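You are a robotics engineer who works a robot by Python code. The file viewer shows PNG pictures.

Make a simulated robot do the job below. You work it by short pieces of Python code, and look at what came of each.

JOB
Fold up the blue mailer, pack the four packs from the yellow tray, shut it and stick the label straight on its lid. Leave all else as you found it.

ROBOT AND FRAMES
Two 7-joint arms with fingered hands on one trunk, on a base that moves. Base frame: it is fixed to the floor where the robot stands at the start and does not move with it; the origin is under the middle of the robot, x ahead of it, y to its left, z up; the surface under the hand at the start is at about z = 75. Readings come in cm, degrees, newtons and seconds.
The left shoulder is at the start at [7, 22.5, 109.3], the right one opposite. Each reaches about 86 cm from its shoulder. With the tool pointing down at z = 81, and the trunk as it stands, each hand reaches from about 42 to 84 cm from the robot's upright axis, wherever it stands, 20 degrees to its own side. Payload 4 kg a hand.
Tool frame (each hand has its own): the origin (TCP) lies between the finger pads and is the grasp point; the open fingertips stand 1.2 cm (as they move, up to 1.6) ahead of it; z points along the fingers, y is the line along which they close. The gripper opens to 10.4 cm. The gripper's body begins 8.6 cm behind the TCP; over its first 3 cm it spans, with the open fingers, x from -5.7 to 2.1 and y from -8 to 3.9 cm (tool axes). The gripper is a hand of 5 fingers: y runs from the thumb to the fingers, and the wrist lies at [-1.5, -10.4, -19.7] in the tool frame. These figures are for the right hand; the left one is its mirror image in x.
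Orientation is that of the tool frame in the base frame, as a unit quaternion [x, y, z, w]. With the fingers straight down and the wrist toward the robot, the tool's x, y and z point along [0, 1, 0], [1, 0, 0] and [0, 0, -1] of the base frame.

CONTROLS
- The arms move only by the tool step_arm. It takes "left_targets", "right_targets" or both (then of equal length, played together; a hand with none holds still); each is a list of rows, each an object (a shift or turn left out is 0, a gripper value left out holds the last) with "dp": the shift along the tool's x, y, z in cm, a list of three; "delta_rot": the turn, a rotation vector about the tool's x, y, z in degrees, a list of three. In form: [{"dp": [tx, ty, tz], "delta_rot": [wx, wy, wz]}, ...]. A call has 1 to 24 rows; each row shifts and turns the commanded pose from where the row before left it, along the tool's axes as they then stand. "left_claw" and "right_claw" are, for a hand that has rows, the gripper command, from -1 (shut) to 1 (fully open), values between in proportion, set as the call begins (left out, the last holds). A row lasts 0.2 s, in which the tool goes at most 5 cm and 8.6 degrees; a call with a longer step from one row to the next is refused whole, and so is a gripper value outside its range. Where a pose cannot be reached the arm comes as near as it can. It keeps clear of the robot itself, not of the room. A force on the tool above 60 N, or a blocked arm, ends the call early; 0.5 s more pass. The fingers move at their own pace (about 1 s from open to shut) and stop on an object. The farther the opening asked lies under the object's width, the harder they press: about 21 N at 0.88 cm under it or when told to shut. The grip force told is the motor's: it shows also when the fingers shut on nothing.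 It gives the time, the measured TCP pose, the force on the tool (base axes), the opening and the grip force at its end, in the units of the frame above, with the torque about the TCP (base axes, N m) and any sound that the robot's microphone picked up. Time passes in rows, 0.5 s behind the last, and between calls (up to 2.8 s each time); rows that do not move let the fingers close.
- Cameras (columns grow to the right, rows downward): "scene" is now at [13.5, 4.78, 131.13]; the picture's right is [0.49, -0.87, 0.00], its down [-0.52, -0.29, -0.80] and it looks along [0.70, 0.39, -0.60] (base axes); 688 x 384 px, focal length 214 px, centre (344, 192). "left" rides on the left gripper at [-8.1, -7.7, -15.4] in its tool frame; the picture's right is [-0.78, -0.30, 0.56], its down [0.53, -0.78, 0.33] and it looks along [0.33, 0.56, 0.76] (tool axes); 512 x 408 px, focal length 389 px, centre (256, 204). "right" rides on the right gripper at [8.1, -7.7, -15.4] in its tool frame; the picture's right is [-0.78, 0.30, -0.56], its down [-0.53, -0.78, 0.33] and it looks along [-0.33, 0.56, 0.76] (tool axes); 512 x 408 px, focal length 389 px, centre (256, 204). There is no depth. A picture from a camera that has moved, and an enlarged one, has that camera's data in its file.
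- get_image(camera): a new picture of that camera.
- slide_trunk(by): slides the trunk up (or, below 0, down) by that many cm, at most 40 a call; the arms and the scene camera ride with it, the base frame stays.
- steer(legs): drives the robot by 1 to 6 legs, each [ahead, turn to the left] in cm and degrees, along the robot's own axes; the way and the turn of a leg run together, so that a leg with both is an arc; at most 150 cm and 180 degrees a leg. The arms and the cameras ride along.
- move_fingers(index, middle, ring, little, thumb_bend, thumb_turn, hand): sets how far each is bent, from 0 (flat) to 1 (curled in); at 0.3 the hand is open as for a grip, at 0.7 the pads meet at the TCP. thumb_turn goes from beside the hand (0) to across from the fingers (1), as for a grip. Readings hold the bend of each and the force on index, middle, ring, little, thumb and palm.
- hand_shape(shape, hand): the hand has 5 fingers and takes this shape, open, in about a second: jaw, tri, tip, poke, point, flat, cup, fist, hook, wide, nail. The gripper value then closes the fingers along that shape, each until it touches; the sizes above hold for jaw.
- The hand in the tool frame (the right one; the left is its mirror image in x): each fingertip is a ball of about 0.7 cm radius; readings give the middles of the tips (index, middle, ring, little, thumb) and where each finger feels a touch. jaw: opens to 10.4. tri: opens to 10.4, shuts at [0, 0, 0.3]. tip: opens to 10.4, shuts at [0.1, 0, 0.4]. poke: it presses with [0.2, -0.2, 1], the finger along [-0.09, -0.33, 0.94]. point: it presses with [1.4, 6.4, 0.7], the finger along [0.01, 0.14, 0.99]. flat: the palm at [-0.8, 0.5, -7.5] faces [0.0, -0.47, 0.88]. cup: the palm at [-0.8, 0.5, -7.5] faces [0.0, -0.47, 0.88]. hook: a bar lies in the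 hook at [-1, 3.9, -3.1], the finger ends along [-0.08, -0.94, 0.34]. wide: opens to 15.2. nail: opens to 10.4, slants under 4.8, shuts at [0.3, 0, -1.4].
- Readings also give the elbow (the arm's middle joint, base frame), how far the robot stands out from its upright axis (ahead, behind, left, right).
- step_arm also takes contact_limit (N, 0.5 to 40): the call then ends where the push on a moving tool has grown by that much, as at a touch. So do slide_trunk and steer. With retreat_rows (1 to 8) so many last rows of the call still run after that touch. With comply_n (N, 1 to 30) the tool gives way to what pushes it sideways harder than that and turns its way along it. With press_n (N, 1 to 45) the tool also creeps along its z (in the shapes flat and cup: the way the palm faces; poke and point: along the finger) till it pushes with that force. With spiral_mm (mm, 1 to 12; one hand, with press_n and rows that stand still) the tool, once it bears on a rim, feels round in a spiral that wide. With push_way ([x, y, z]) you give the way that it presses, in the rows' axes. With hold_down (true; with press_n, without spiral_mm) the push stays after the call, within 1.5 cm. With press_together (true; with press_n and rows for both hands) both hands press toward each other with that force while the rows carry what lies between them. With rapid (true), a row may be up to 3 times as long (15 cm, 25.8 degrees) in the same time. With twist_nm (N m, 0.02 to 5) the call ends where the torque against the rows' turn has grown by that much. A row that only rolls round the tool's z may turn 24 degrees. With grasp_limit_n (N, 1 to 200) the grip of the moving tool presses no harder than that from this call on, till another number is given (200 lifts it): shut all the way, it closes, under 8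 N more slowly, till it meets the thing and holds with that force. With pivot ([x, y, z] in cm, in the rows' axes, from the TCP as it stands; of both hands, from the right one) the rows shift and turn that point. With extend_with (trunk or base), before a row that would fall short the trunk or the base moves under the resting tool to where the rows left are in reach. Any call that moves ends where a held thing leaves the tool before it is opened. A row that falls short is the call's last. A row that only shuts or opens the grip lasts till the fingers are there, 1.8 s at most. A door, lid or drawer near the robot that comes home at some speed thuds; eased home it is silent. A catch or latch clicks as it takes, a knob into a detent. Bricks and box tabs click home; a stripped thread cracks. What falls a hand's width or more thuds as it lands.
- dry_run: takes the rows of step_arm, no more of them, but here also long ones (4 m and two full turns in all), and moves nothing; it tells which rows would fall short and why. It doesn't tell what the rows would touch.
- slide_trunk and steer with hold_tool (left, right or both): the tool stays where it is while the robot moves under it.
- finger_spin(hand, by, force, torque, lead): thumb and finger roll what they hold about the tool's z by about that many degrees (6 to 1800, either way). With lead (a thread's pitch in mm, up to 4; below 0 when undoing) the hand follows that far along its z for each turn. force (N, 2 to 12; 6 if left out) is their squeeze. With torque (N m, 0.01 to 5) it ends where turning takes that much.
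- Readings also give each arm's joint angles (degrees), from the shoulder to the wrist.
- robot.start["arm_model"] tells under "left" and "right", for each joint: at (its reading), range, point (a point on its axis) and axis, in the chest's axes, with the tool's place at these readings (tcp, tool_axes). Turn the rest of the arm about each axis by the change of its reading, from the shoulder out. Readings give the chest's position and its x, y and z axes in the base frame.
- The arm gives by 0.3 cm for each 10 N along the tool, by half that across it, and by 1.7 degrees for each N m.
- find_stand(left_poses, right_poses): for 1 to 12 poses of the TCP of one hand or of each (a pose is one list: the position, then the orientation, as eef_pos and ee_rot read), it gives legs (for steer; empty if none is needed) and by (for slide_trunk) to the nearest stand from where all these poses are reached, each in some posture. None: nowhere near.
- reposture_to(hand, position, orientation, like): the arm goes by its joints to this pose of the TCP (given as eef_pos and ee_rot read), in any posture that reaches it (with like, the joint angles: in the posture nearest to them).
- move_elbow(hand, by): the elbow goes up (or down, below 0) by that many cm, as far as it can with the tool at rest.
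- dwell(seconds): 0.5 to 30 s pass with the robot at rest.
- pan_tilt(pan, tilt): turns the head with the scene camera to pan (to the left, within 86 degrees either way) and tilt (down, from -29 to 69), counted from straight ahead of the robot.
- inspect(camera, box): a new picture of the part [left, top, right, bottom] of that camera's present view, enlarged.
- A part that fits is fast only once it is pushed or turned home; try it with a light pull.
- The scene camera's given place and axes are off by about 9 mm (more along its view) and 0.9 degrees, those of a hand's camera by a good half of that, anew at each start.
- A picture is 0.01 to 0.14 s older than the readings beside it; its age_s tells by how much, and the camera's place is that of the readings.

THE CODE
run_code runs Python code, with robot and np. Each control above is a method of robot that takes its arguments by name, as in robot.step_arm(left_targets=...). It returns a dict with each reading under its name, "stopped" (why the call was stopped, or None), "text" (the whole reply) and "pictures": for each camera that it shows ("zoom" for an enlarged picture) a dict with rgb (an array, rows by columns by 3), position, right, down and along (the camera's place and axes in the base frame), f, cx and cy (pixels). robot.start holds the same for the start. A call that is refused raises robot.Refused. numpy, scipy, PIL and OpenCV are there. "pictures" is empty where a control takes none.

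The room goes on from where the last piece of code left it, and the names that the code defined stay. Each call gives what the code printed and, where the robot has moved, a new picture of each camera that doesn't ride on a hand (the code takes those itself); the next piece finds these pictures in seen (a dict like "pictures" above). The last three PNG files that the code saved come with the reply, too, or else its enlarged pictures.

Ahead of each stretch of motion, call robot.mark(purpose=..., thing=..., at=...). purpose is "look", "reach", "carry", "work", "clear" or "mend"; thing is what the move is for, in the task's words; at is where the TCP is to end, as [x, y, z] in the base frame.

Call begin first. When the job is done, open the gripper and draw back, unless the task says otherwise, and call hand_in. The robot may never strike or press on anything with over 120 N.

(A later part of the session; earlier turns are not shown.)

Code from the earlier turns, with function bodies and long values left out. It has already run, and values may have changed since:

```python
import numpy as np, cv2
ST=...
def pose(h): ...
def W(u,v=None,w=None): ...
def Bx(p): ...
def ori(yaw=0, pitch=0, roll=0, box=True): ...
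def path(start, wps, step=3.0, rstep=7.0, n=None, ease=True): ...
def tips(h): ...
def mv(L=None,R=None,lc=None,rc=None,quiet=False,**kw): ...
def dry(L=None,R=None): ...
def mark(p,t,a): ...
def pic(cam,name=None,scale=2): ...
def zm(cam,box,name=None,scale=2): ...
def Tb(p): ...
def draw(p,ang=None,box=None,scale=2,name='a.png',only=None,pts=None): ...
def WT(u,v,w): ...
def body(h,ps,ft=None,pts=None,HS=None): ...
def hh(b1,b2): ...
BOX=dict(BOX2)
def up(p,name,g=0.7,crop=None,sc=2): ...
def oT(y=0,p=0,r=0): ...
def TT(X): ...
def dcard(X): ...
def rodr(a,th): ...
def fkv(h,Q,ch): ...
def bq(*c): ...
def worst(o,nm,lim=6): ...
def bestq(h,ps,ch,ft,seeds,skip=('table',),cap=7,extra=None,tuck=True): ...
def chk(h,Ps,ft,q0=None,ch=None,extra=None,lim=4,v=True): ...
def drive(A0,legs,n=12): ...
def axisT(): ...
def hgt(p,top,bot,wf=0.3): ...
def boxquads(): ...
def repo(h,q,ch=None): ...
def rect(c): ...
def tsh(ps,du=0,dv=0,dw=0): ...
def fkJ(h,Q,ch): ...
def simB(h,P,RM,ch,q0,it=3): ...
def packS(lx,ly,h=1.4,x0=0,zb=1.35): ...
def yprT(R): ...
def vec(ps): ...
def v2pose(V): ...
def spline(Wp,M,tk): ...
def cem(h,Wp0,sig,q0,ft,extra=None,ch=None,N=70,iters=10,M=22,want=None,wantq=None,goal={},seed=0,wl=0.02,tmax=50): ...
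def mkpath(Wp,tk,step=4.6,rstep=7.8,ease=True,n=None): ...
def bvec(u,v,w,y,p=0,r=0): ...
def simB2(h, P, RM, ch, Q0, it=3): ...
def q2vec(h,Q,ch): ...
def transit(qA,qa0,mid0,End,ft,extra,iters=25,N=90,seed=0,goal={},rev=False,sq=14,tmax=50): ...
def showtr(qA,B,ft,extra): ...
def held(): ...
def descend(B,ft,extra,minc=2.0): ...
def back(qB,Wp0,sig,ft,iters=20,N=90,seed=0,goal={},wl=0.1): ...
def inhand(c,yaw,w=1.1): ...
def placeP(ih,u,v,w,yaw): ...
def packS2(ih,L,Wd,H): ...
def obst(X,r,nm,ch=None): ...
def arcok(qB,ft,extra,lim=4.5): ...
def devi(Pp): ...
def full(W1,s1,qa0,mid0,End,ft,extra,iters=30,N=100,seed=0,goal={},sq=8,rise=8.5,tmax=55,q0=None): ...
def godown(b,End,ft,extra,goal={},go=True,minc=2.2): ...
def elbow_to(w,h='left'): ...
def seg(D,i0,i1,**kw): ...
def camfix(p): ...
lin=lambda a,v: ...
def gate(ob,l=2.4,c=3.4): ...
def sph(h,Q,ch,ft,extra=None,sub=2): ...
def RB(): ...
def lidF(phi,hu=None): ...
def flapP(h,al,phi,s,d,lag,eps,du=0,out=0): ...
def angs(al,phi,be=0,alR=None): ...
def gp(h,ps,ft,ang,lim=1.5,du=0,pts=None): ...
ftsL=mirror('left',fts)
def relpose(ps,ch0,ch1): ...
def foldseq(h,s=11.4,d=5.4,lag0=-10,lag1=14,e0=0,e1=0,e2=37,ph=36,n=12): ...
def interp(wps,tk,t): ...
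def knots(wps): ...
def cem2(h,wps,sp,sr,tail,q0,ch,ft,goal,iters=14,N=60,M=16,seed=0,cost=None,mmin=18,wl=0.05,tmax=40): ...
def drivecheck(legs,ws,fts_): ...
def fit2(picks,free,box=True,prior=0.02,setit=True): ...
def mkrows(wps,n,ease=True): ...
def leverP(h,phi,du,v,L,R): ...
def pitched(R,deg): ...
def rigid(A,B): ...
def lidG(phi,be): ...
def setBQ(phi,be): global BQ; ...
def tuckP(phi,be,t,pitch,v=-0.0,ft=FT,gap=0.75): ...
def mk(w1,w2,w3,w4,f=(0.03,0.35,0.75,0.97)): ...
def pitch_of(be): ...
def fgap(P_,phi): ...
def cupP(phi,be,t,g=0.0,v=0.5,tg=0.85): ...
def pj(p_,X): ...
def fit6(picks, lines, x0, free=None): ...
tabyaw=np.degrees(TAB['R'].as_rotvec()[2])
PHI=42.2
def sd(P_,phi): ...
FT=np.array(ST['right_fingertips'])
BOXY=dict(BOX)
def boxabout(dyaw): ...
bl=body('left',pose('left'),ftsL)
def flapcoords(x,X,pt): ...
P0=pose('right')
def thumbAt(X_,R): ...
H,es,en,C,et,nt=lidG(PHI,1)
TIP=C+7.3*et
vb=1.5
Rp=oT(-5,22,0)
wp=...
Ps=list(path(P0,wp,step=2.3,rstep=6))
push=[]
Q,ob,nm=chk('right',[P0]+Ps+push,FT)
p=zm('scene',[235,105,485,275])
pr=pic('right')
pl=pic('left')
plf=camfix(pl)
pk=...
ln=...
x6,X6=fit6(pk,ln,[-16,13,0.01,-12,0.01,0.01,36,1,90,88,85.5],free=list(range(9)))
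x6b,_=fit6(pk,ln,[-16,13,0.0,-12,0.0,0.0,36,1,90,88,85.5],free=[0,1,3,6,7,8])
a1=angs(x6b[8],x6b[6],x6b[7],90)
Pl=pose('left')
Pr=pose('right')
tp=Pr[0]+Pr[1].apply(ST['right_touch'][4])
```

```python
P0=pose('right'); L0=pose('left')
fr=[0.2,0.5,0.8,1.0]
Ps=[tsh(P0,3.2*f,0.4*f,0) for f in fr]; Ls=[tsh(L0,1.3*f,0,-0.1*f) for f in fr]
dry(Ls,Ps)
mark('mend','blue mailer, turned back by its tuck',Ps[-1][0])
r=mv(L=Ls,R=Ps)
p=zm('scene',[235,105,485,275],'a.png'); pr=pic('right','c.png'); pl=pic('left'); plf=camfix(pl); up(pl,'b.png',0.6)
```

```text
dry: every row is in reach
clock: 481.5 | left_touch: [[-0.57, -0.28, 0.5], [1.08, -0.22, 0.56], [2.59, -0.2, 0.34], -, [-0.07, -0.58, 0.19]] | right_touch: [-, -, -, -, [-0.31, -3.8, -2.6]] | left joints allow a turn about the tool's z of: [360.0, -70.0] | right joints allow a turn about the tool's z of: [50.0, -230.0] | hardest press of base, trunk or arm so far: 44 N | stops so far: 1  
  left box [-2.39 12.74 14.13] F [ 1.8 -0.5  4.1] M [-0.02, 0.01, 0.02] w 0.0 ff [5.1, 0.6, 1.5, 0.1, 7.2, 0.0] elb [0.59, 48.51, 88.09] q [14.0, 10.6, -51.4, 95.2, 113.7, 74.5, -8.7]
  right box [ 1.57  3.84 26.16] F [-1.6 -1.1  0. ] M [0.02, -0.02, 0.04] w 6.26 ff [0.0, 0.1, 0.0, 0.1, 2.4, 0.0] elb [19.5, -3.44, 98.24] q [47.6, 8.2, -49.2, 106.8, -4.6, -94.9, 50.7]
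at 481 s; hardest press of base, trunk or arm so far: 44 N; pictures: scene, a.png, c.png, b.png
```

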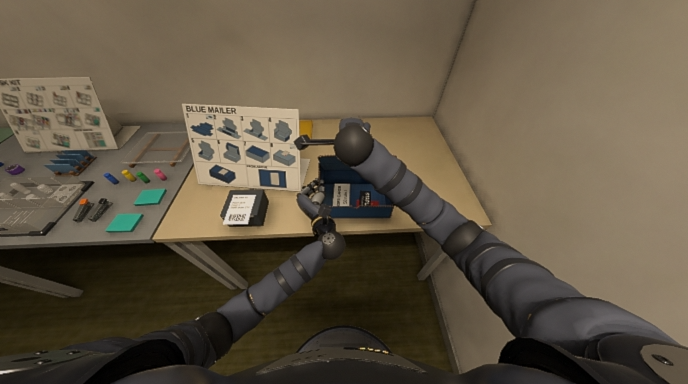

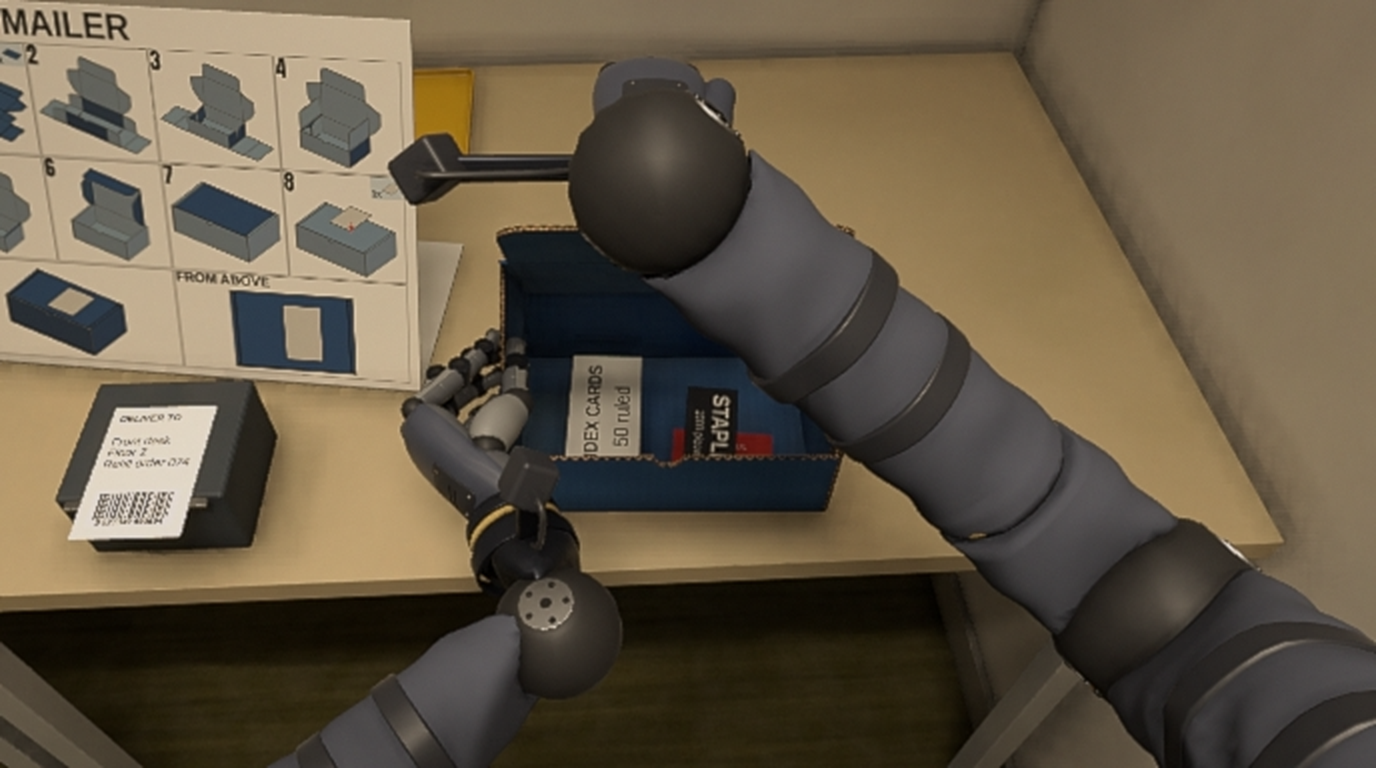

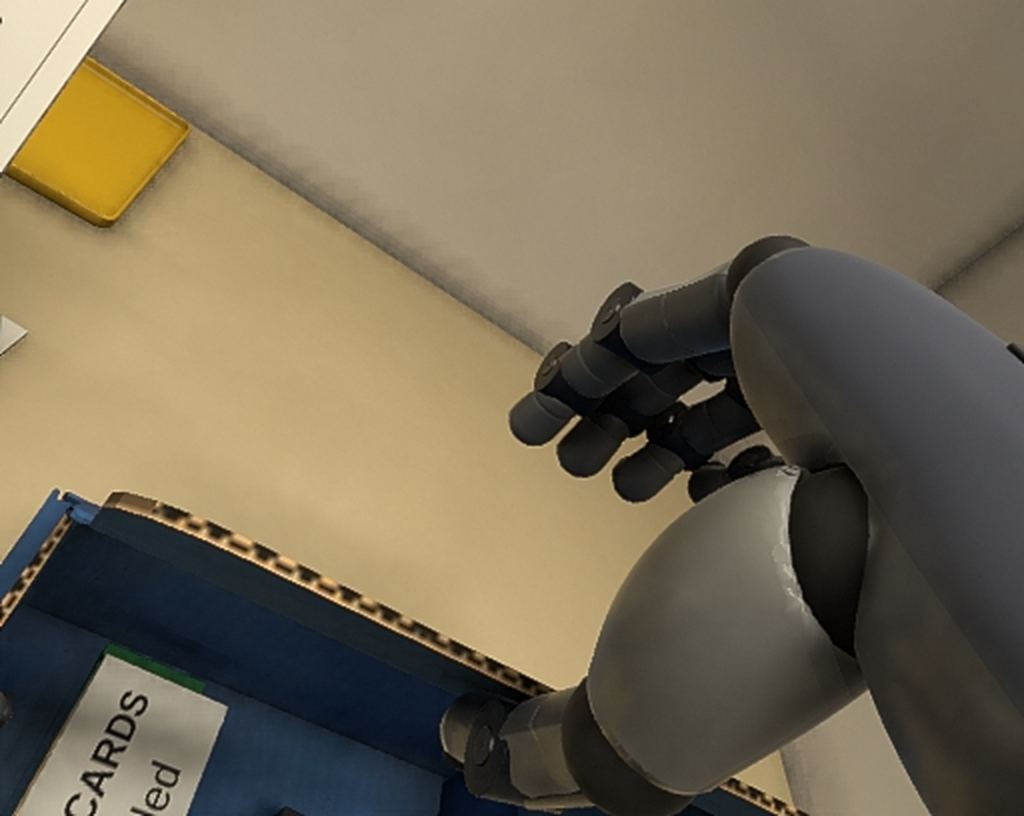

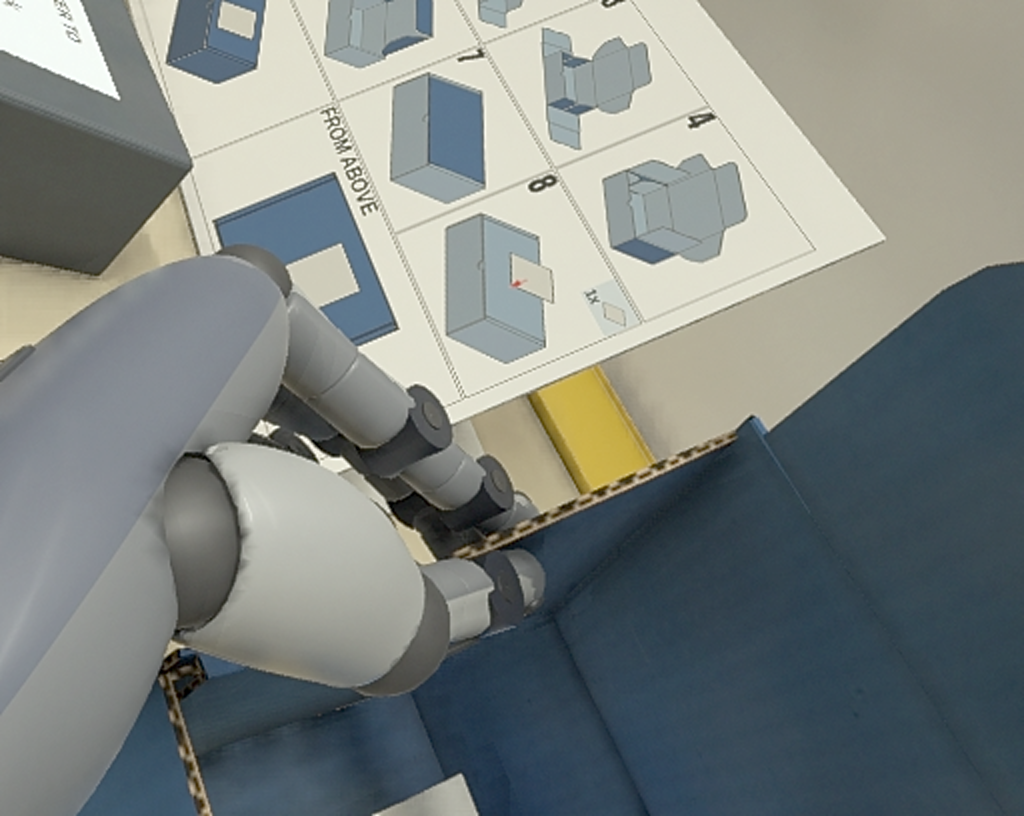

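```python
pk=[(p,841,456,'F',-16.22,-12.34),(p,826,510,'F',-8.2,-12.34),(p,670,465,'F',-15.35,0),
    (plf,752,417,'lid',32.45,11.9),(plf,553,617,'lid',16.7,11.57),(plf,162,672,'F',-16.22,12.34),(pr,72,510,'lid',32.45,11.9),(pr,443,777,'B',8.25,-11.87)]
ln=[(p,540,229,'tuck',(39.75,8),(39.75,-8)),(p,560,459,'F',(-16.22,8),(-16.22,-8)),(p,750,457,'F',(-16.22,8),(-16.22,-8)),
    (p,590,510,'F',(-8.2,8),(-8.2,-8)),(p,540,357,'B',(8.25,8),(8.25,-8)),(plf,203,810,'F',(-16.22,11),(-16.22,6)),
    (plf,1010,803,'lid',(32.45,11),(32.45,6)),(plf,648,810,'lid',(16.7,11),(16.7,6)),(plf,440,768,'B',(8.25,11),(8.25,6)),
    (pr,230,542,'tuck',(39.75,8),(39.75,4)),(pr,520,680,'tuck',(39.75,8),(39.75,4)),(pr,780,803,'tuck',(39.75,4),(39.75,0)),(pr,40,612,'B',(8.25,11),(8.25,6)),(plf,900,324,'tuck',(33,11.3),(37,11.3)),(plf,600,495,'dL',(31.85,11.6),(29,18.71))]
x6,X6=fit6(pk,ln,[-13,13,0.01,-3,0.01,0.01,38,-8,90,88,85.5],free=list(range(9)))
x6b,_=fit6(pk,ln,[-13,13,0.0,-3,0.0,0.0,38,-8,90,88,85.5],free=[0,1,3,6,7,8])
BOX['c']=WT(x6b[0],x6b[1],0); BOX['yaw']=tabyaw+x6b[3]
a1=angs(x6b[8],x6b[6],x6b[7],90)
Pl=pose('left')
print(flapcoords(x6,X6,Pl[0]),[flapcoords(x6,X6,Pl[0]+Pl[1].apply(t)).tolist() for t in ST['left_touch'] if t])
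Pr=pose('right'); tp=Pr[0]+Pr[1].apply(ST['right_touch'][4]); print(np.round(Bx(tp),2),np.round(Bx(X6(x6,'tuck',39.75,1)),2),np.round(Bx(X6(x6b,'tuck',39.75,1)),2))
print(np.round(Bx(Pl[0]),2),np.round(Bx(tips('right')[4]),2),ST['right_fingertips'])
draw(p,a1,name='a.png',only=['lid','tuck','F','B']);draw(pr,a1,name='c.png',only=['lid','tuck','F','B'])
```

```text
x [-12.69  13.29   0.08  -2.93   0.76  -0.28  38.87  -5.92  84.2   88.    85.5 ] res [ 0.22  0.14 -0.08  0.16  0.19 -0.11 -0.01 -0.12 -0.02 -0.29  0.09  0.18 -0.14 -0.17  0.07 -0.03  0.08  0.16 -0.04 -0.07 -0.15 -0.   -0.12  0.05 -0.16  0.05
 -0.02 -0.11  0.19 -0.03  0.  ]
x [-12.57  13.33   0.    -2.83   0.     0.    38.36  -6.43  83.75  88.    85.5 ] res [ 0.18  0.27 -0.17  0.17  0.19 -0.01  0.04 -0.09  0.03 -0.35 -0.01  0.26 -0.09 -0.11  0.01 -0.2   0.09  0.07 -0.16 -0.06 -0.03 -0.13 -0.13  0.1  -0.03  0.05
 -0.03 -0.13  0.35 -0.12  0.  ]
[11.93  5.82 -0.56] [[12.07, 5.09, -0.23], [10.8, 6.16, -0.18], [9.84, 7.34, -0.15], [11.95, 5.69, 0.04]]
[-5.86  3.08 27.16] [-5.5   1.1  27.05] [-5.52  1.   27.05]
[-3.66 12.69 14.13] [-5.12  2.86 24.44] [[0.59, 3.65, 0.43], [-1.09, 3.57, 0.31], [-2.72, 3.62, -0.01], [-4.29, 3.91, -1.2], [-0.5, -4.12, 0.2]]
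at 481 s; hardest press of base, trunk or arm so far: 44 N; pictures: a.png, c.png
```

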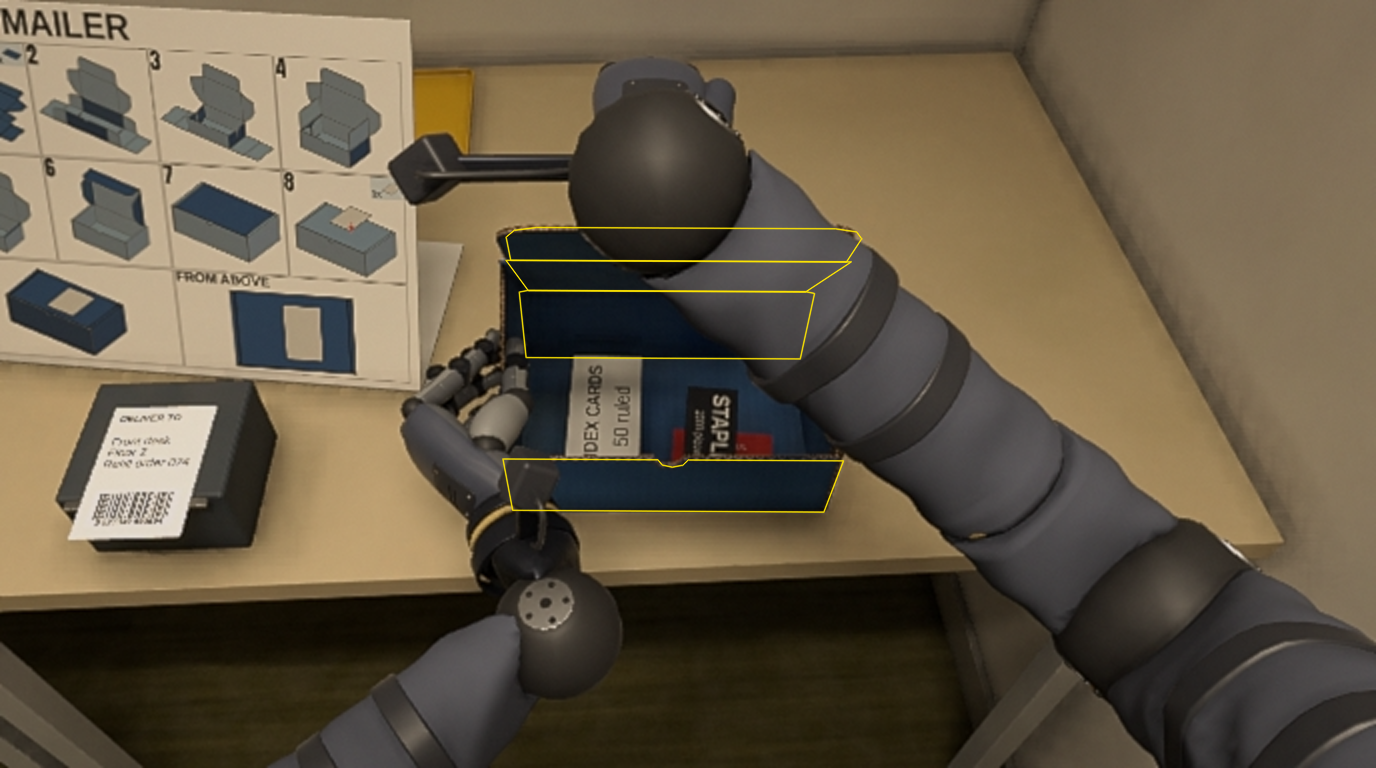

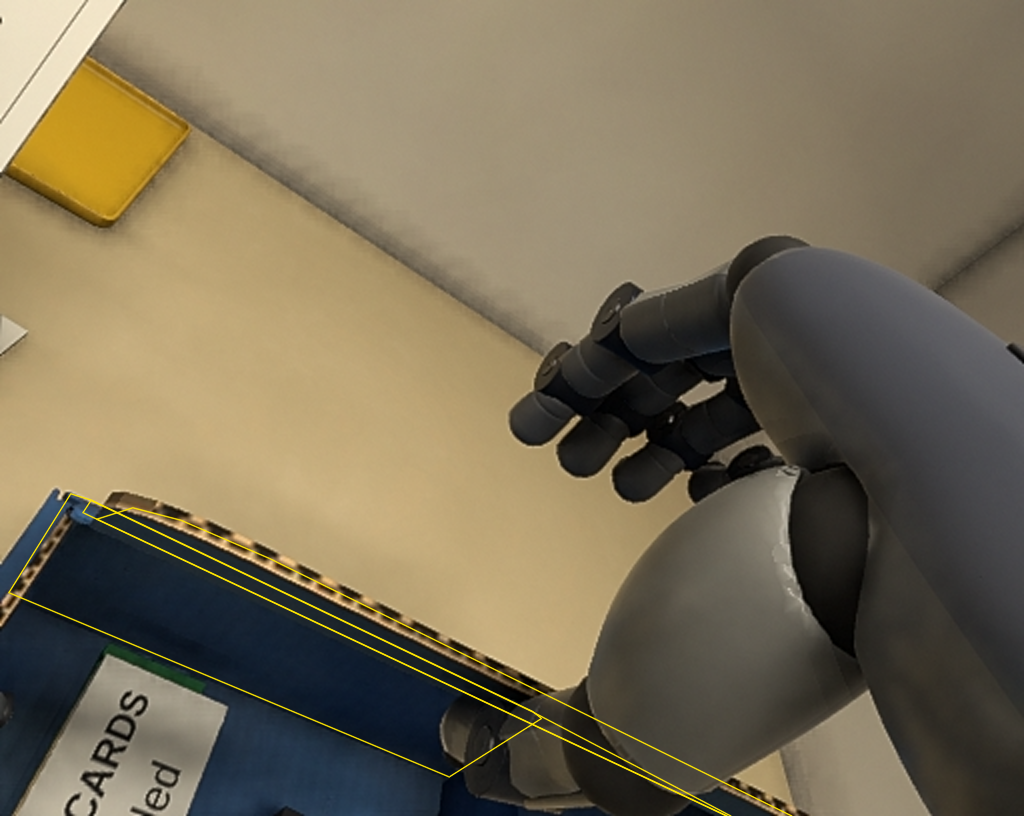

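```python
BOX['c']=W(0,0.25,0)
PHI=39.0; setBQ(PHI,0)
P0=pose('right'); FT=np.array(ST['right_fingertips'])
wp=[thumbAt(W(-7.2,3.0,24.8),ori(0,22,0)),thumbAt(W(-8.1,4.6,26.9),ori(0,19,0)),thumbAt(W(-7.3,6.7,28.3),ori(0,14,0)),thumbAt(W(-5.9,8.0,28.0),ori(0,11,0))]
Ps=list(path(P0,wp,step=1.8,rstep=5))
Q,ob,nm=chk('right',[P0]+Ps,FT)
bl=body('left',pose('left'),ftsL)
for P_,q in zip(Ps,Q[1:]): print(np.round(Bx(P_[0]),1),np.round(q),gp('right',P_,FT,angs(90,PHI,0),lim=2),round(hh(body('right',P_,FT),bl)[2],1))
arc=[tuckP(PHI,be,t,pit,8.0,FT,0.85) for be,t,pit in ((0,7.5,11),(20,7.3,11),(45,6.9,12),(65,6.4,14),(83,5.9,16))]
Q2,ob,nm=chk('right',[Ps[-1]]+arc,FT,q0=Q[-1]); print(np.round(Q2[:,5]))
print([round(hh(body('right',P_,FT),bl)[2],1) for P_ in arc],[np.round(fgap(P_,PHI),1) for P_ in arc])
dry([pose('left')]*(len(Ps)+5),Ps+arc)
```

```text
right err 0.0 marg 10 q [56.0, -3.0, -46.0, 96.0, 3.0, -103.0, 47.0] E [-39.0, -0.0, 27.0] | tuck -0.3(thumb@0)
[-2.   3.  26.2] [ 47.   8. -49. 108.  -5. -96.  51.] tuck/thumb:-0.0 10.6
[-3.1  3.3 26.4] [ 47.   9. -50. 110.  -5. -97.  50.] tuck/thumb:0.7 10.3
[-3.9  4.  27.1] [ 47.   7. -50. 111.  -3. -99.  50.] tuck/thumb:0.9 9.6
[-4.3  5.  28.4] [  50.    5.  -49.  110.   -2. -102.   49.] tuck/thumb:1.0 9.4
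[-3.9  6.2 29.2] [  52.    2.  -48.  106.    0. -104.   48.] tuck/thumb:1.2 9.9
[-3.2  7.5 29.5] [  54.   -1.  -47.  101.    2. -105.   47.] tuck/thumb:1.2 10.7
[-2.3  8.2 29.2] [  55.   -2.  -46.   97.    3. -104.   47.] tuck/thumb:0.9 11.3
[-1.9  8.5 29. ] [  56.   -3.  -46.   96.    3. -103.   47.] tuck/thumb:0.8 11.7
right err 0.0 marg 12 q [44.0, 2.0, -54.0, 99.0, -6.0, -92.0, 54.0] E [-44.0, -3.0, 22.0] | lid 0.6(middle@5) tuck 0.1(thumb@1) flap 2.1(index@5)
[-103. -102. -103. -100.  -96.  -92.]
[11.3, 9.1, 6.2, 4.2, 3.0] [array([ 6.8, 19.5]), array([ 4.3, 19.2]), array([ 1.8, 17.6]), array([ 0.7, 15.9]), array([ 0.5, 14.2])]
dry: every row is in reach
at 481 s; hardest press of base, trunk or arm so far: 44 N; pictures: scene
```

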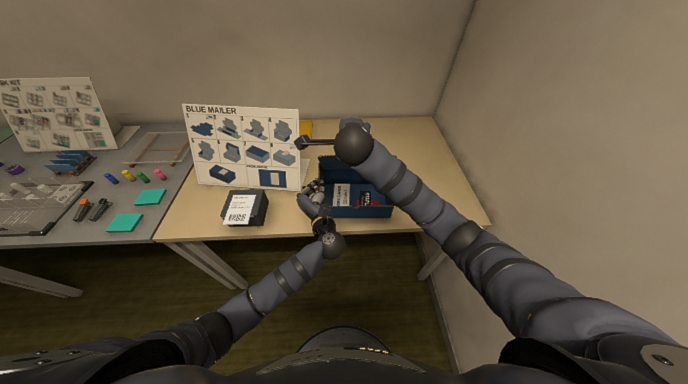

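```python
wp=[thumbAt(W(-7.5,3.0,24.8),ori(0,22,0)),thumbAt(W(-8.5,4.6,26.8),ori(0,19,0)),thumbAt(W(-7.5,6.7,28.3),ori(0,14,0)),thumbAt(W(-5.9,8.2,28.0),ori(0,10,0))]
Ps=list(path(P0,wp,step=1.8,rstep=5))
Lh=tsh(pose('left'),0,-0.25,0)
mark('reach','tuck flap of the lid, next to the left pinch',Ps[-1][0])
r=mv(L=[Lh]*len(Ps),R=Ps,lc=-1,grasp_limit_n=18)
print(ST['right_fingertips'])
p=zm('scene',[235,105,485,275],'a.png'); pr=pic('right','c.png'); pl=pic('left'); plf=camfix(pl); up(pl,'b.png',0.6)
```

```text
clock: 483.6 | left_touch: [[-0.43, -0.22, 0.46], [1.07, -0.12, 0.55], [2.62, -0.17, 0.17], -, [0.01, -0.48, 0.16]] | left joints allow a turn about the tool's z of: [360.0, -70.0] | right joints allow a turn about the tool's z of: [30.0, -150.0] | hardest press of base, trunk or arm so far: 44 N | stops so far: 1  
  left box [-3.68 12.12 13.94] F [-1.8  0.6  1.3] M [0.02, -0.02, 0.08] w 0.0 ff [12.2, 4.1, 3.0, 0.1, 18.0, 0.1] elb [0.56, 48.07, 88.05] q [14.2, 10.2, -51.5, 94.9, 113.6, 74.7, -9.1]
  right box [-1.54  8.71 28.91] F [ 0.3  0.7 -0.3] M [0.03, 0.02, 0.03] w 6.1 ff [0.0, 0.0, 0.1, 0.0, 0.1, 0.1] elb [23.31, 2.29, 103.59] q [59.1, -1.0, -49.2, 94.0, 8.2, -103.1, 50.8]
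[[0.59, 3.65, 0.43], [-1.09, 3.57, 0.31], [-2.72, 3.62, -0.01], [-4.29, 3.91, -1.2], [-0.45, -3.97, 0.21]]
at 484 s; hardest press of base, trunk or arm so far: 44 N; pictures: scene, a.png, c.png, b.png
```

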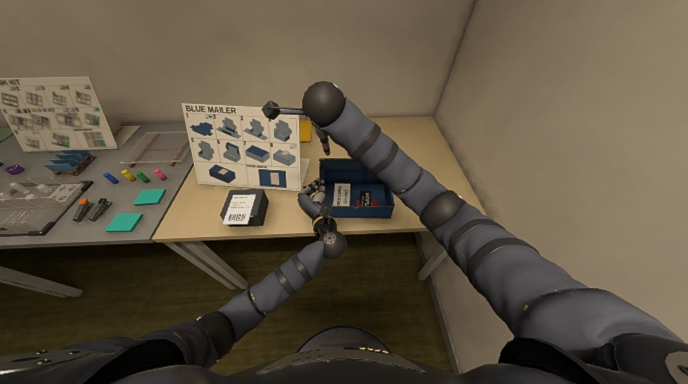

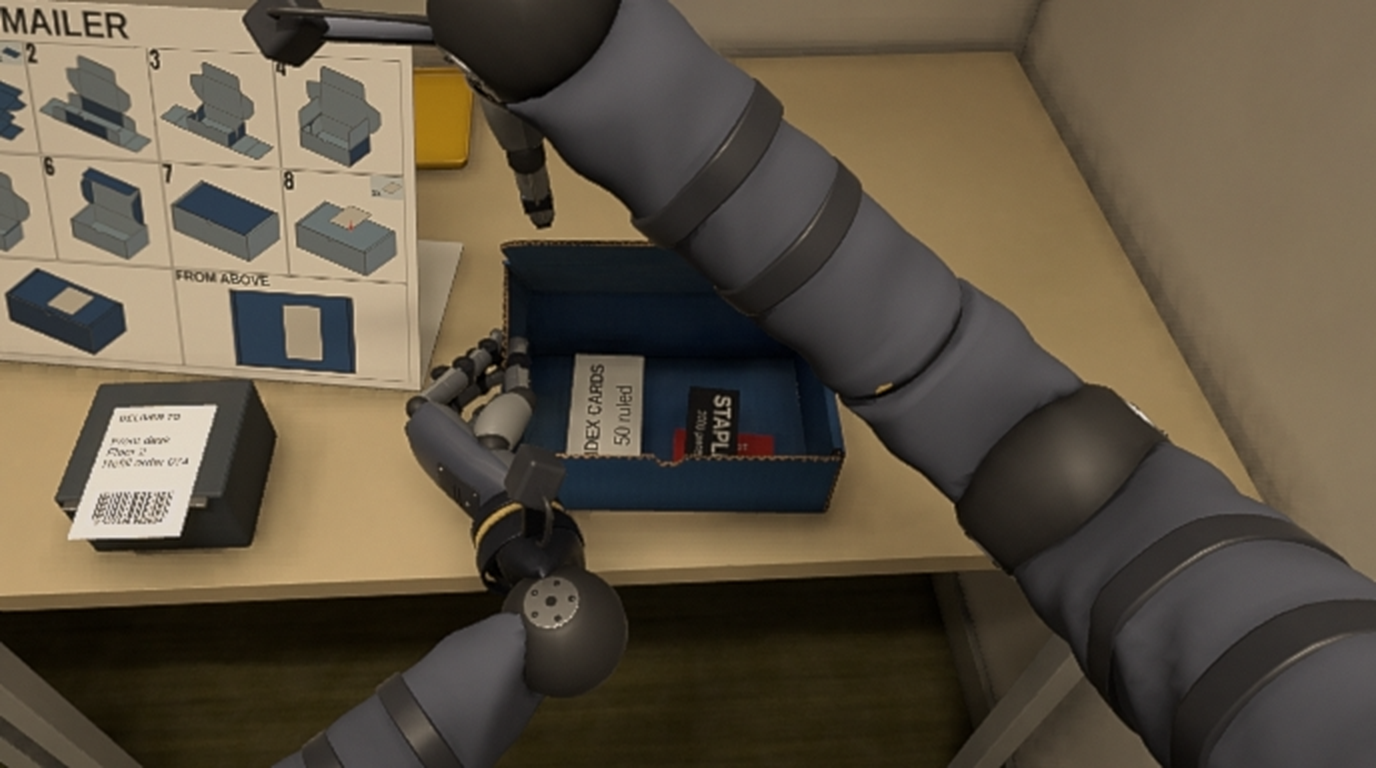

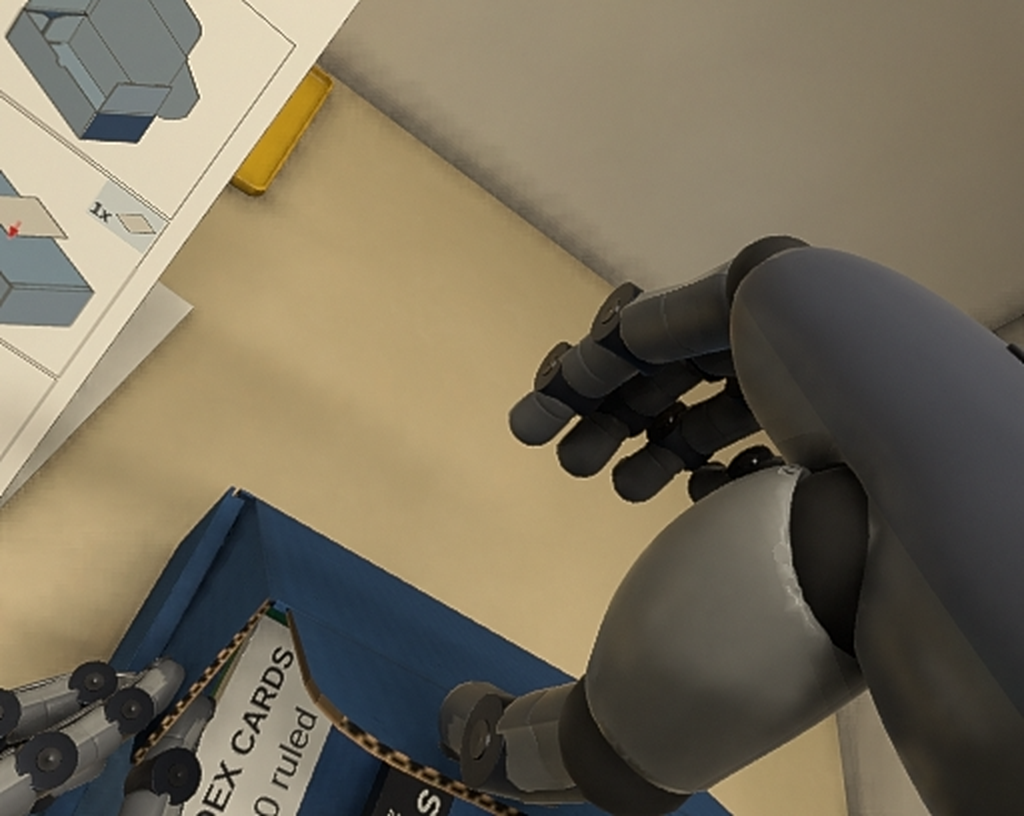

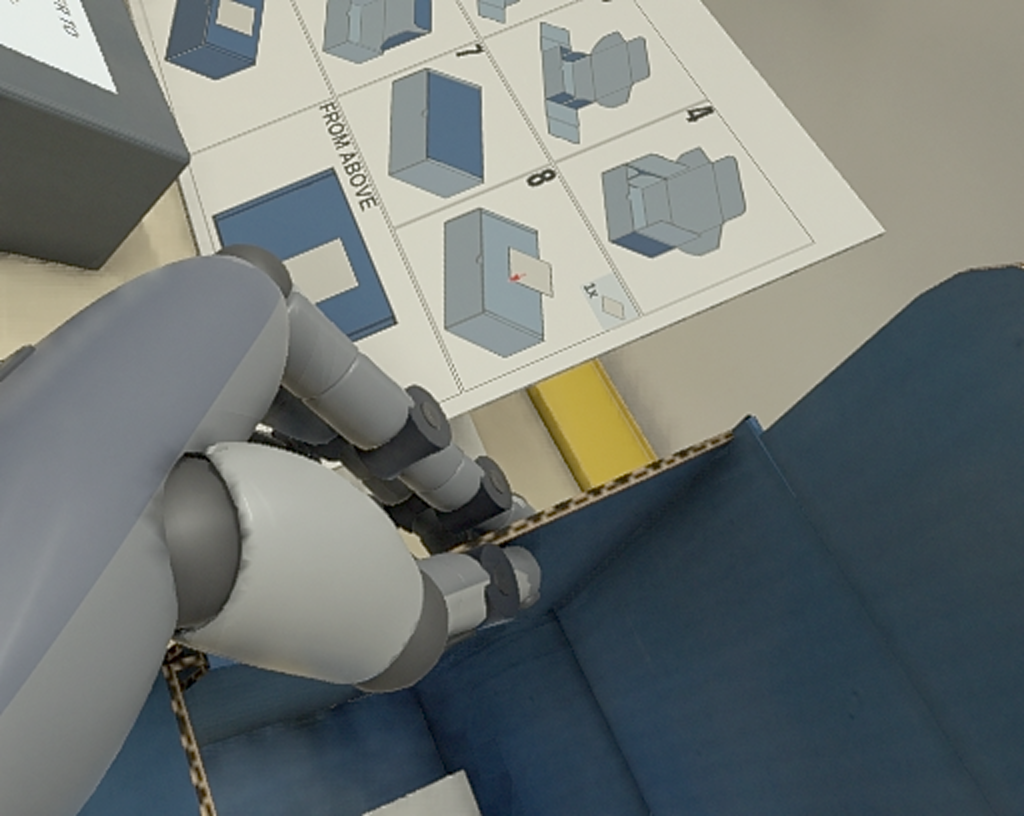

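```python
FT=np.array(ST['right_fingertips'])
def edgepl(p_,a,b):
    o=np.array(p_['position']); 
    def d(px): return np.array(p_['along'])+np.array(p_['right'])*(px[0]/2-p_['cx'])/p_['f']+np.array(p_['down'])*(px[1]/2-p_['cy'])/p_['f']
    O=Bx(o); A=Bx(o+d(a))-O; B=Bx(o+d(b))-O; n=np.cross(A,B); n/=np.linalg.norm(n); return n,n@O
def meet(pls,v):
    A=np.array([[n[0],n[2]] for n,c in pls]); b=np.array([c-n[1]*v for n,c in pls]); return np.linalg.lstsq(A,b,rcond=None)[0]
e1=edgepl(pr,(400,762),(505,808)); e2=edgepl(p,(535,243),(650,243))
print('tip',meet([e1,e2],8),'thumb',Bx(tips('right')[4]))
pk=[(p,841,456,'F',-16.22,-12.34),(p,826,510,'F',-8.2,-12.34),(p,671,465,'F',-15.35,0),
    (plf,750,417,'lid',32.45,11.9),(plf,553,613,'lid',16.7,11.57),(plf,165,668,'F',-16.22,12.34),(pr,272,602,'lid',32.45,11.9),(pr,252,503,'lid',16.55,11.57),(pr,137,757,'dL',29,18.71)]
ln=[(p,540,243,'tuck',(39.75,8),(39.75,-8)),(p,650,243,'tuck',(39.75,8),(39.75,-8)),(p,560,458,'F',(-16.22,8),(-16.22,-8)),(p,750,457,'F',(-16.22,8),(-16.22,-8)),
    (p,590,510,'F',(-8.2,8),(-8.2,-8)),(p,540,356,'B',(8.25,8),(8.25,-8)),(plf,208,810,'F',(-16.22,11),(-16.22,6)),
    (plf,1010,800,'lid',(32.45,11),(32.45,6)),(plf,648,810,'lid',(16.7,11),(16.7,6)),
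    (pr,400,762,'tuck',(39.75,8),(39.75,4)),(pr,505,808,'tuck',(39.75,8),(39.75,4)),(pr,560,675,'lid',(16.55,11),(16.55,0)),(plf,900,314,'tuck',(33,11.3),(37,11.3)),(plf,600,493,'dL',(31.85,11.6),(29,18.71))]
x6b,X6=fit6(pk,ln,[-13,13,0.0,-3,0.0,0.0,38,-1,90,88,85.5],free=[0,1,3,6,7,8])
print(np.round(Bx(X6(x6b,'tuck',39.75,8)),2),np.round(Bx(X6(x6b,'tuck',32.45,8)),2),np.round(Bx(X6(x6b,'lid',16.55,8)),2), lidG(x6b[6],x6b[7]))
zr=zm('right',[130,280,290,408],'a.png')
```

```text
tip [-6.13 26.31] thumb [-5.41  8.27 28.02]
x [-12.55  13.26   0.    -2.98   0.     0.    38.76  -0.45  85.48  88.    85.5 ] res [ 0.3   0.26 -0.06  0.16  0.21 -0.05  0.02 -0.33  0.14 -0.42 -0.04  0.1   0.01  0.    0.33 -0.13 -0.    0.07  0.09  0.04  0.06 -0.12 -0.01 -0.03 -0.13 -0.07
  0.33 -0.02 -0.07  0.32  0.14 -0.06]
[-6.23  7.69 26.51] [-1.71  7.68 20.78] [8.25 7.65 8.38] (array([8.45, 8.4 ]), array([-0.63,  0.78]), array([-0.78, -0.63]), array([-1.51, 20.8 ]), array([-0.62,  0.78]), array([0.78, 0.62]))
at 484 s; hardest press of base, trunk or arm so far: 44 N; pictures: a.png
```

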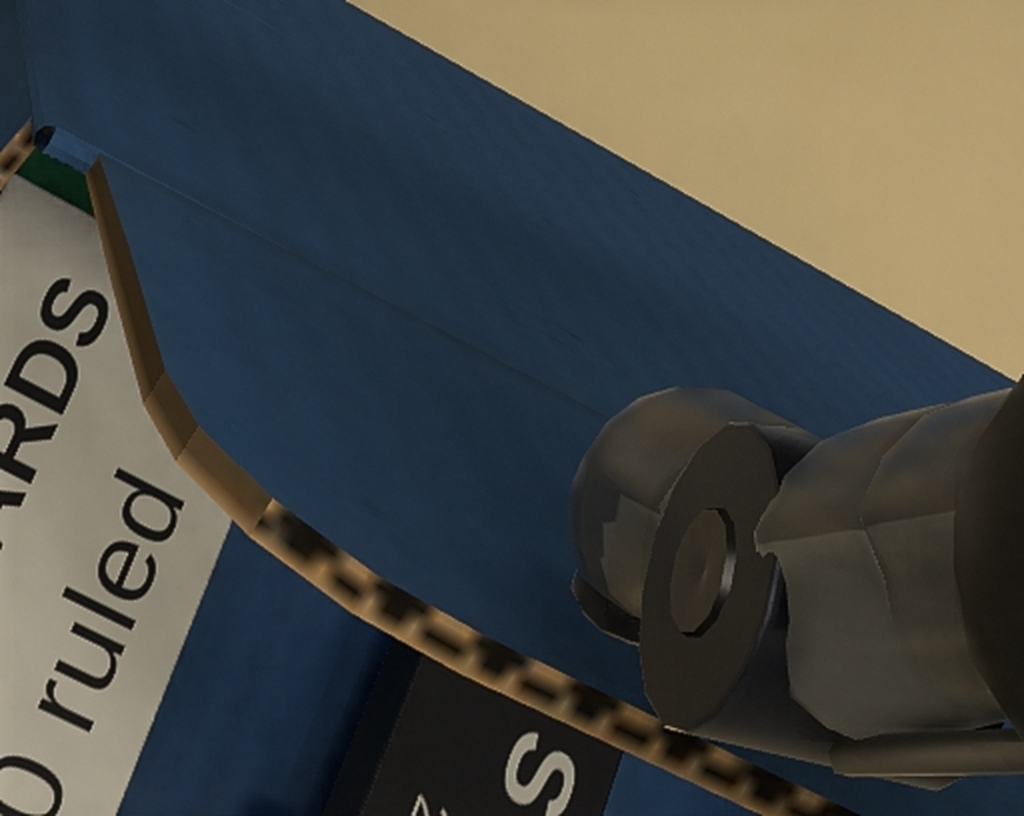

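```python
HU=8.3; PHI=38.8
def tk(be,t,pit,v=7.7,h=0.88): return tuckP(PHI,be,t,pit,v,FT,h)
print(lidG(PHI,0)[3])
arc=[tk(-1,7.6,10,7.9,1.1),tk(3,7.5,10),tk(10,7.35,10),tk(18,7.2,10),tk(26,7.05,10),tk(33,6.95,10)]
for P_ in arc: print(np.round(Bx(P_[0]+P_[1].apply(FT[4])),2))
mark('work','tuck flap of the lid',arc[-1][0])
r=mv(R=arc)
print(ST['left_ft_force'],ST['left_moment'],ST['left_finger forces'],ST['right_fingertips'][4])
p=zm('scene',[235,105,485,275]); pr=pic('right'); pl=pic('left'); plf=camfix(pl)
a1=angs(86,PHI,30)
draw(p,a1,name='a.png',only=['lid','tuck','F']);draw(plf,a1,name='b.png',only=['lid','tuck','F','dL']);draw(pr,a1,name='c.png',only=['lid','tuck','F'])
```

```text
[-1.66 20.79]
[-5.45  7.9  27.47]
[-6.01  7.7  26.97]
[-6.61  7.7  26.29]
[-7.21  7.7  25.47]
[-7.67  7.7  24.59]
[-7.99  7.7  23.8 ]
clock: 485.3 | left_touch: [[-0.45, -0.21, 0.56], [1.1, -0.14, 0.51], [2.55, -0.25, 0.15], -, [0.03, -0.44, 0.21]] | right_touch: [-, -, -, -, [0.03, -4.11, 1.07]] | right joints allow a turn about the tool's z of: [110.0, -200.0] | hardest press of base, trunk or arm so far: 44 N | stops so far: 1  
  right box [-4.26  8.27 24.88] F [1.5 0.7 4.9] M [0.01, 0.2, 0.03] w 5.83 ff [0.0, 0.0, 0.0, 0.0, 4.8, 0.1] elb [22.74, -1.67, 102.89] q [57.8, 5.3, -57.9, 100.6, 12.1, -101.8, 60.4]
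[0.1, -1.1, -6.1] [0.02, -0.01, 0.04] [12.1, 3.3, 2.3, 0.0, 18.6, 0.0] [-0.26, -3.72, 0.14]
at 485 s; hardest press of base, trunk or arm so far: 44 N; pictures: scene, a.png, b.png, c.png
```

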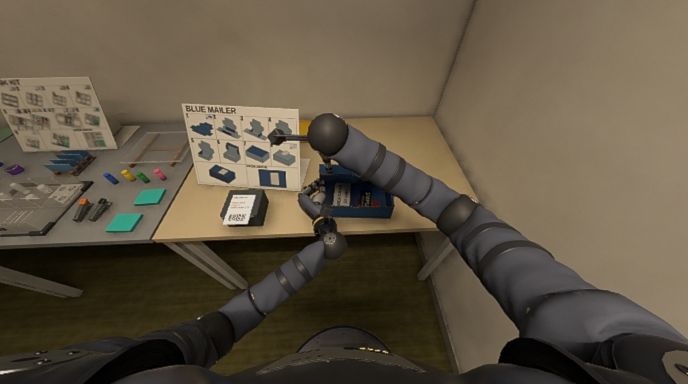

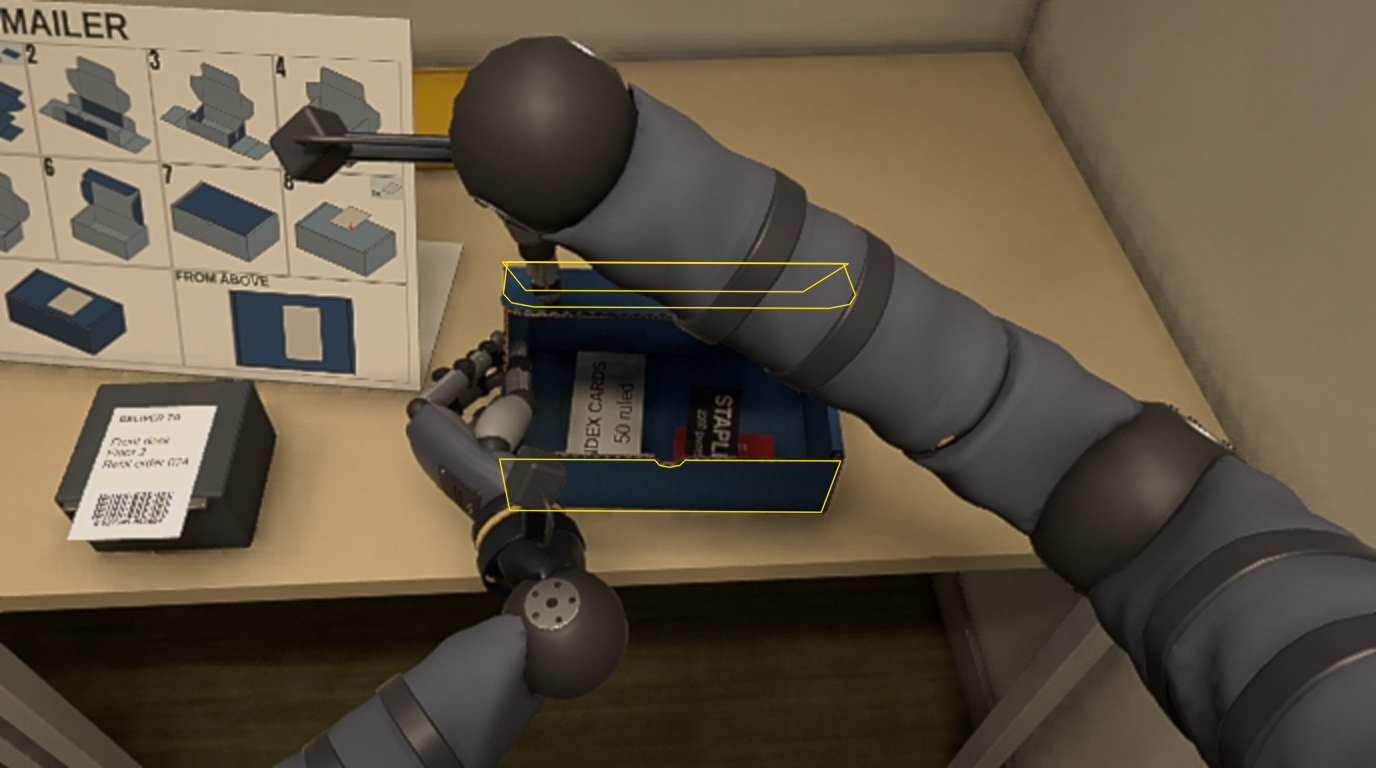

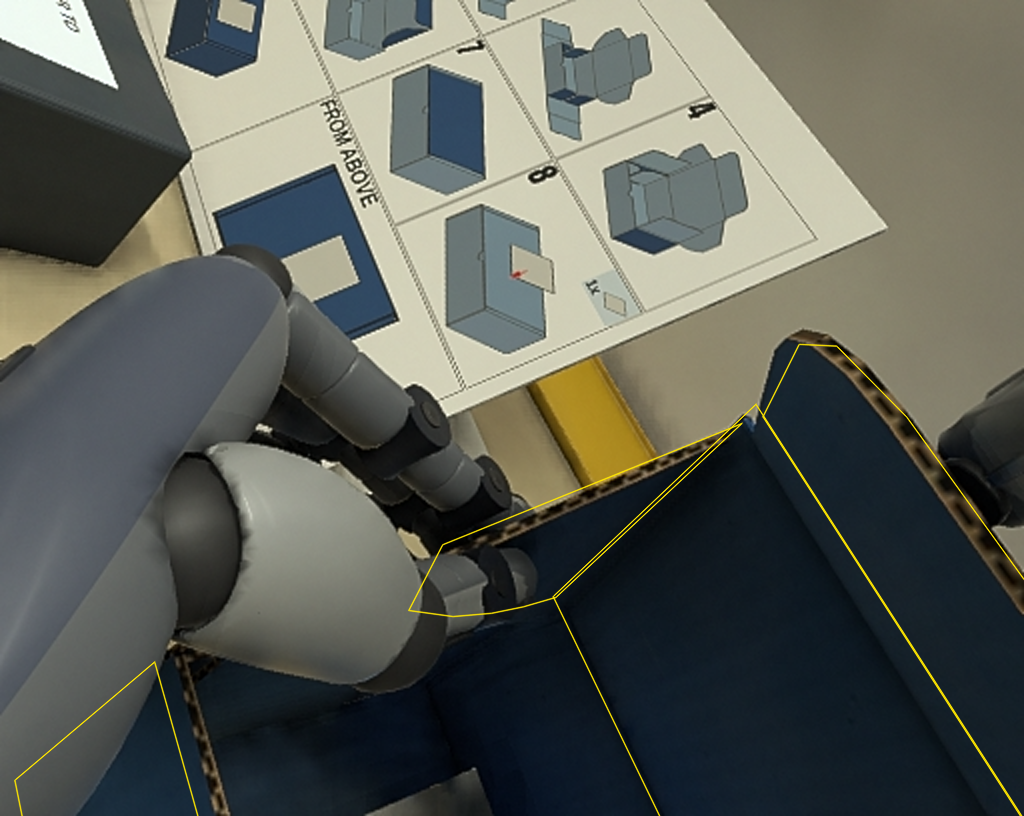

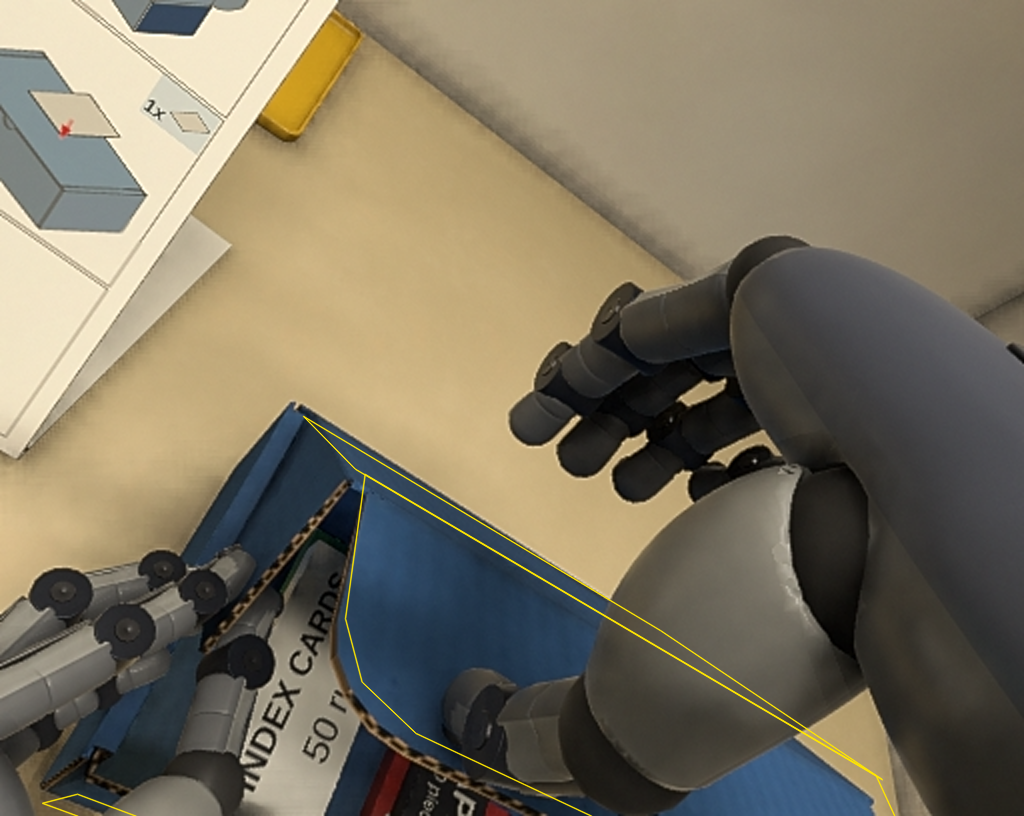

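```python
FT=np.array(ST['right_fingertips']); PHI=39.6
print(sd(tips('right')[4],PHI))
H,es,en,C,et,nt=lidG(PHI,0); x=Bx(tips('right')[4])[[0,2]]-C; print('r',np.hypot(*x),'ang',np.degrees(np.arctan2(-x[0],x[1]))-PHI)
Pc,pit=cupP(PHI,85,5.95,g=0.15,v=7.7,tg=0.88); print(pit,np.round(fgap(Pc,PHI),2))
arc=[tk(be,t,pt) for be,t,pt in ((41,6.8,10),(52,6.6,10),(63,6.4,10.5),(73,6.2,(pit+11)/2),(81,6.05,pit),(85,5.95,pit))]
bl=body('left',pose('left'),ftsL)
for P_ in arc: print(np.round(Bx(P_[0]+P_[1].apply(FT[4])),2),np.round(fgap(P_,PHI),2),round(hh(body('right',P_,FT),bl)[2],1))
print(gp('left',pose('left'),ftsL,angs(86,PHI,85),lim=2))
dry(None,arc)
r=mv(R=arc)
print(ST['left_ft_force'],ST['left_moment'],ST['left_finger forces'],ST['right_fingertips'][4])
p=zm('scene',[235,105,485,275]); pr=pic('right'); pl=pic('left'); plf=camfix(pl)
a1=angs(86,PHI,85)
draw(p,a1,name='a.png',only=['lid','tuck','F']);draw(plf,a1,name='b.png',only=['lid','tuck','F','dL']);draw(pr,a1,name='c.png',only=['lid','tuck','F'])
```

```text
(np.float64(22.42), np.float64(2.48), np.float64(8.03))
r 6.976633239814189 ang 20.788519755760383
18.71986344416084 [ 0.15 14.4 ]
[-8.4   7.7  22.63] [ 1.71 17.72] 6.8
[-8.46  7.7  21.35] [ 0.85 16.76] 5.6
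[-8.27  7.7  20.11] [ 0.23 15.75] 4.5
[-7.9   7.7  19.08] [ 0.13 15.21] 3.7
[-7.49  7.7  18.33] [ 0.16 14.82] 3.2
[-7.23  7.7  18.  ] [ 0.15 14.4 ] 3.0
tuck/thumb:1.6 eFL/little:1.2 SL/little:0.8 SL/ring:1.9 spL/little:0.8 spL/ring:1.9 inL/little:1.1 dL/index:0.2 dL/middle:0.1 dL/ring:0.3 dL/thumb:-0.1
dry: every row is in reach
clock: 486.8 | left_touch: [[-0.54, -0.19, 0.56], [1.15, -0.08, 0.48], [2.63, -0.08, 0.19], -, [0.0, -0.49, 0.27]] | right_touch: [-, -, -, -, [-0.03, -4.33, 0.96]] | right joints allow a turn about the tool's z of: [50.0, -230.0] | hardest press of base, trunk or arm so far: 44 N | stops so far: 1  
  right box [-3.82  8.   19.42] F [-0.8  0.3  3.6] M [0.03, 0.15, -0.06] w 6.05 ff [0.0, 0.0, 0.1, 0.0, 3.3, 0.1] elb [20.5, -3.8, 99.79] q [51.9, 9.4, -65.8, 102.1, 0.6, -92.4, 66.4]
[0.1, -0.6, -4.3] [0.03, 0.01, 0.03] [10.0, 3.9, 2.4, 0.1, 17.6, 0.1] [-0.37, -3.84, 0.21]
at 487 s; hardest press of base, trunk or arm so far: 44 N; pictures: scene, a.png, b.png, c.png
```

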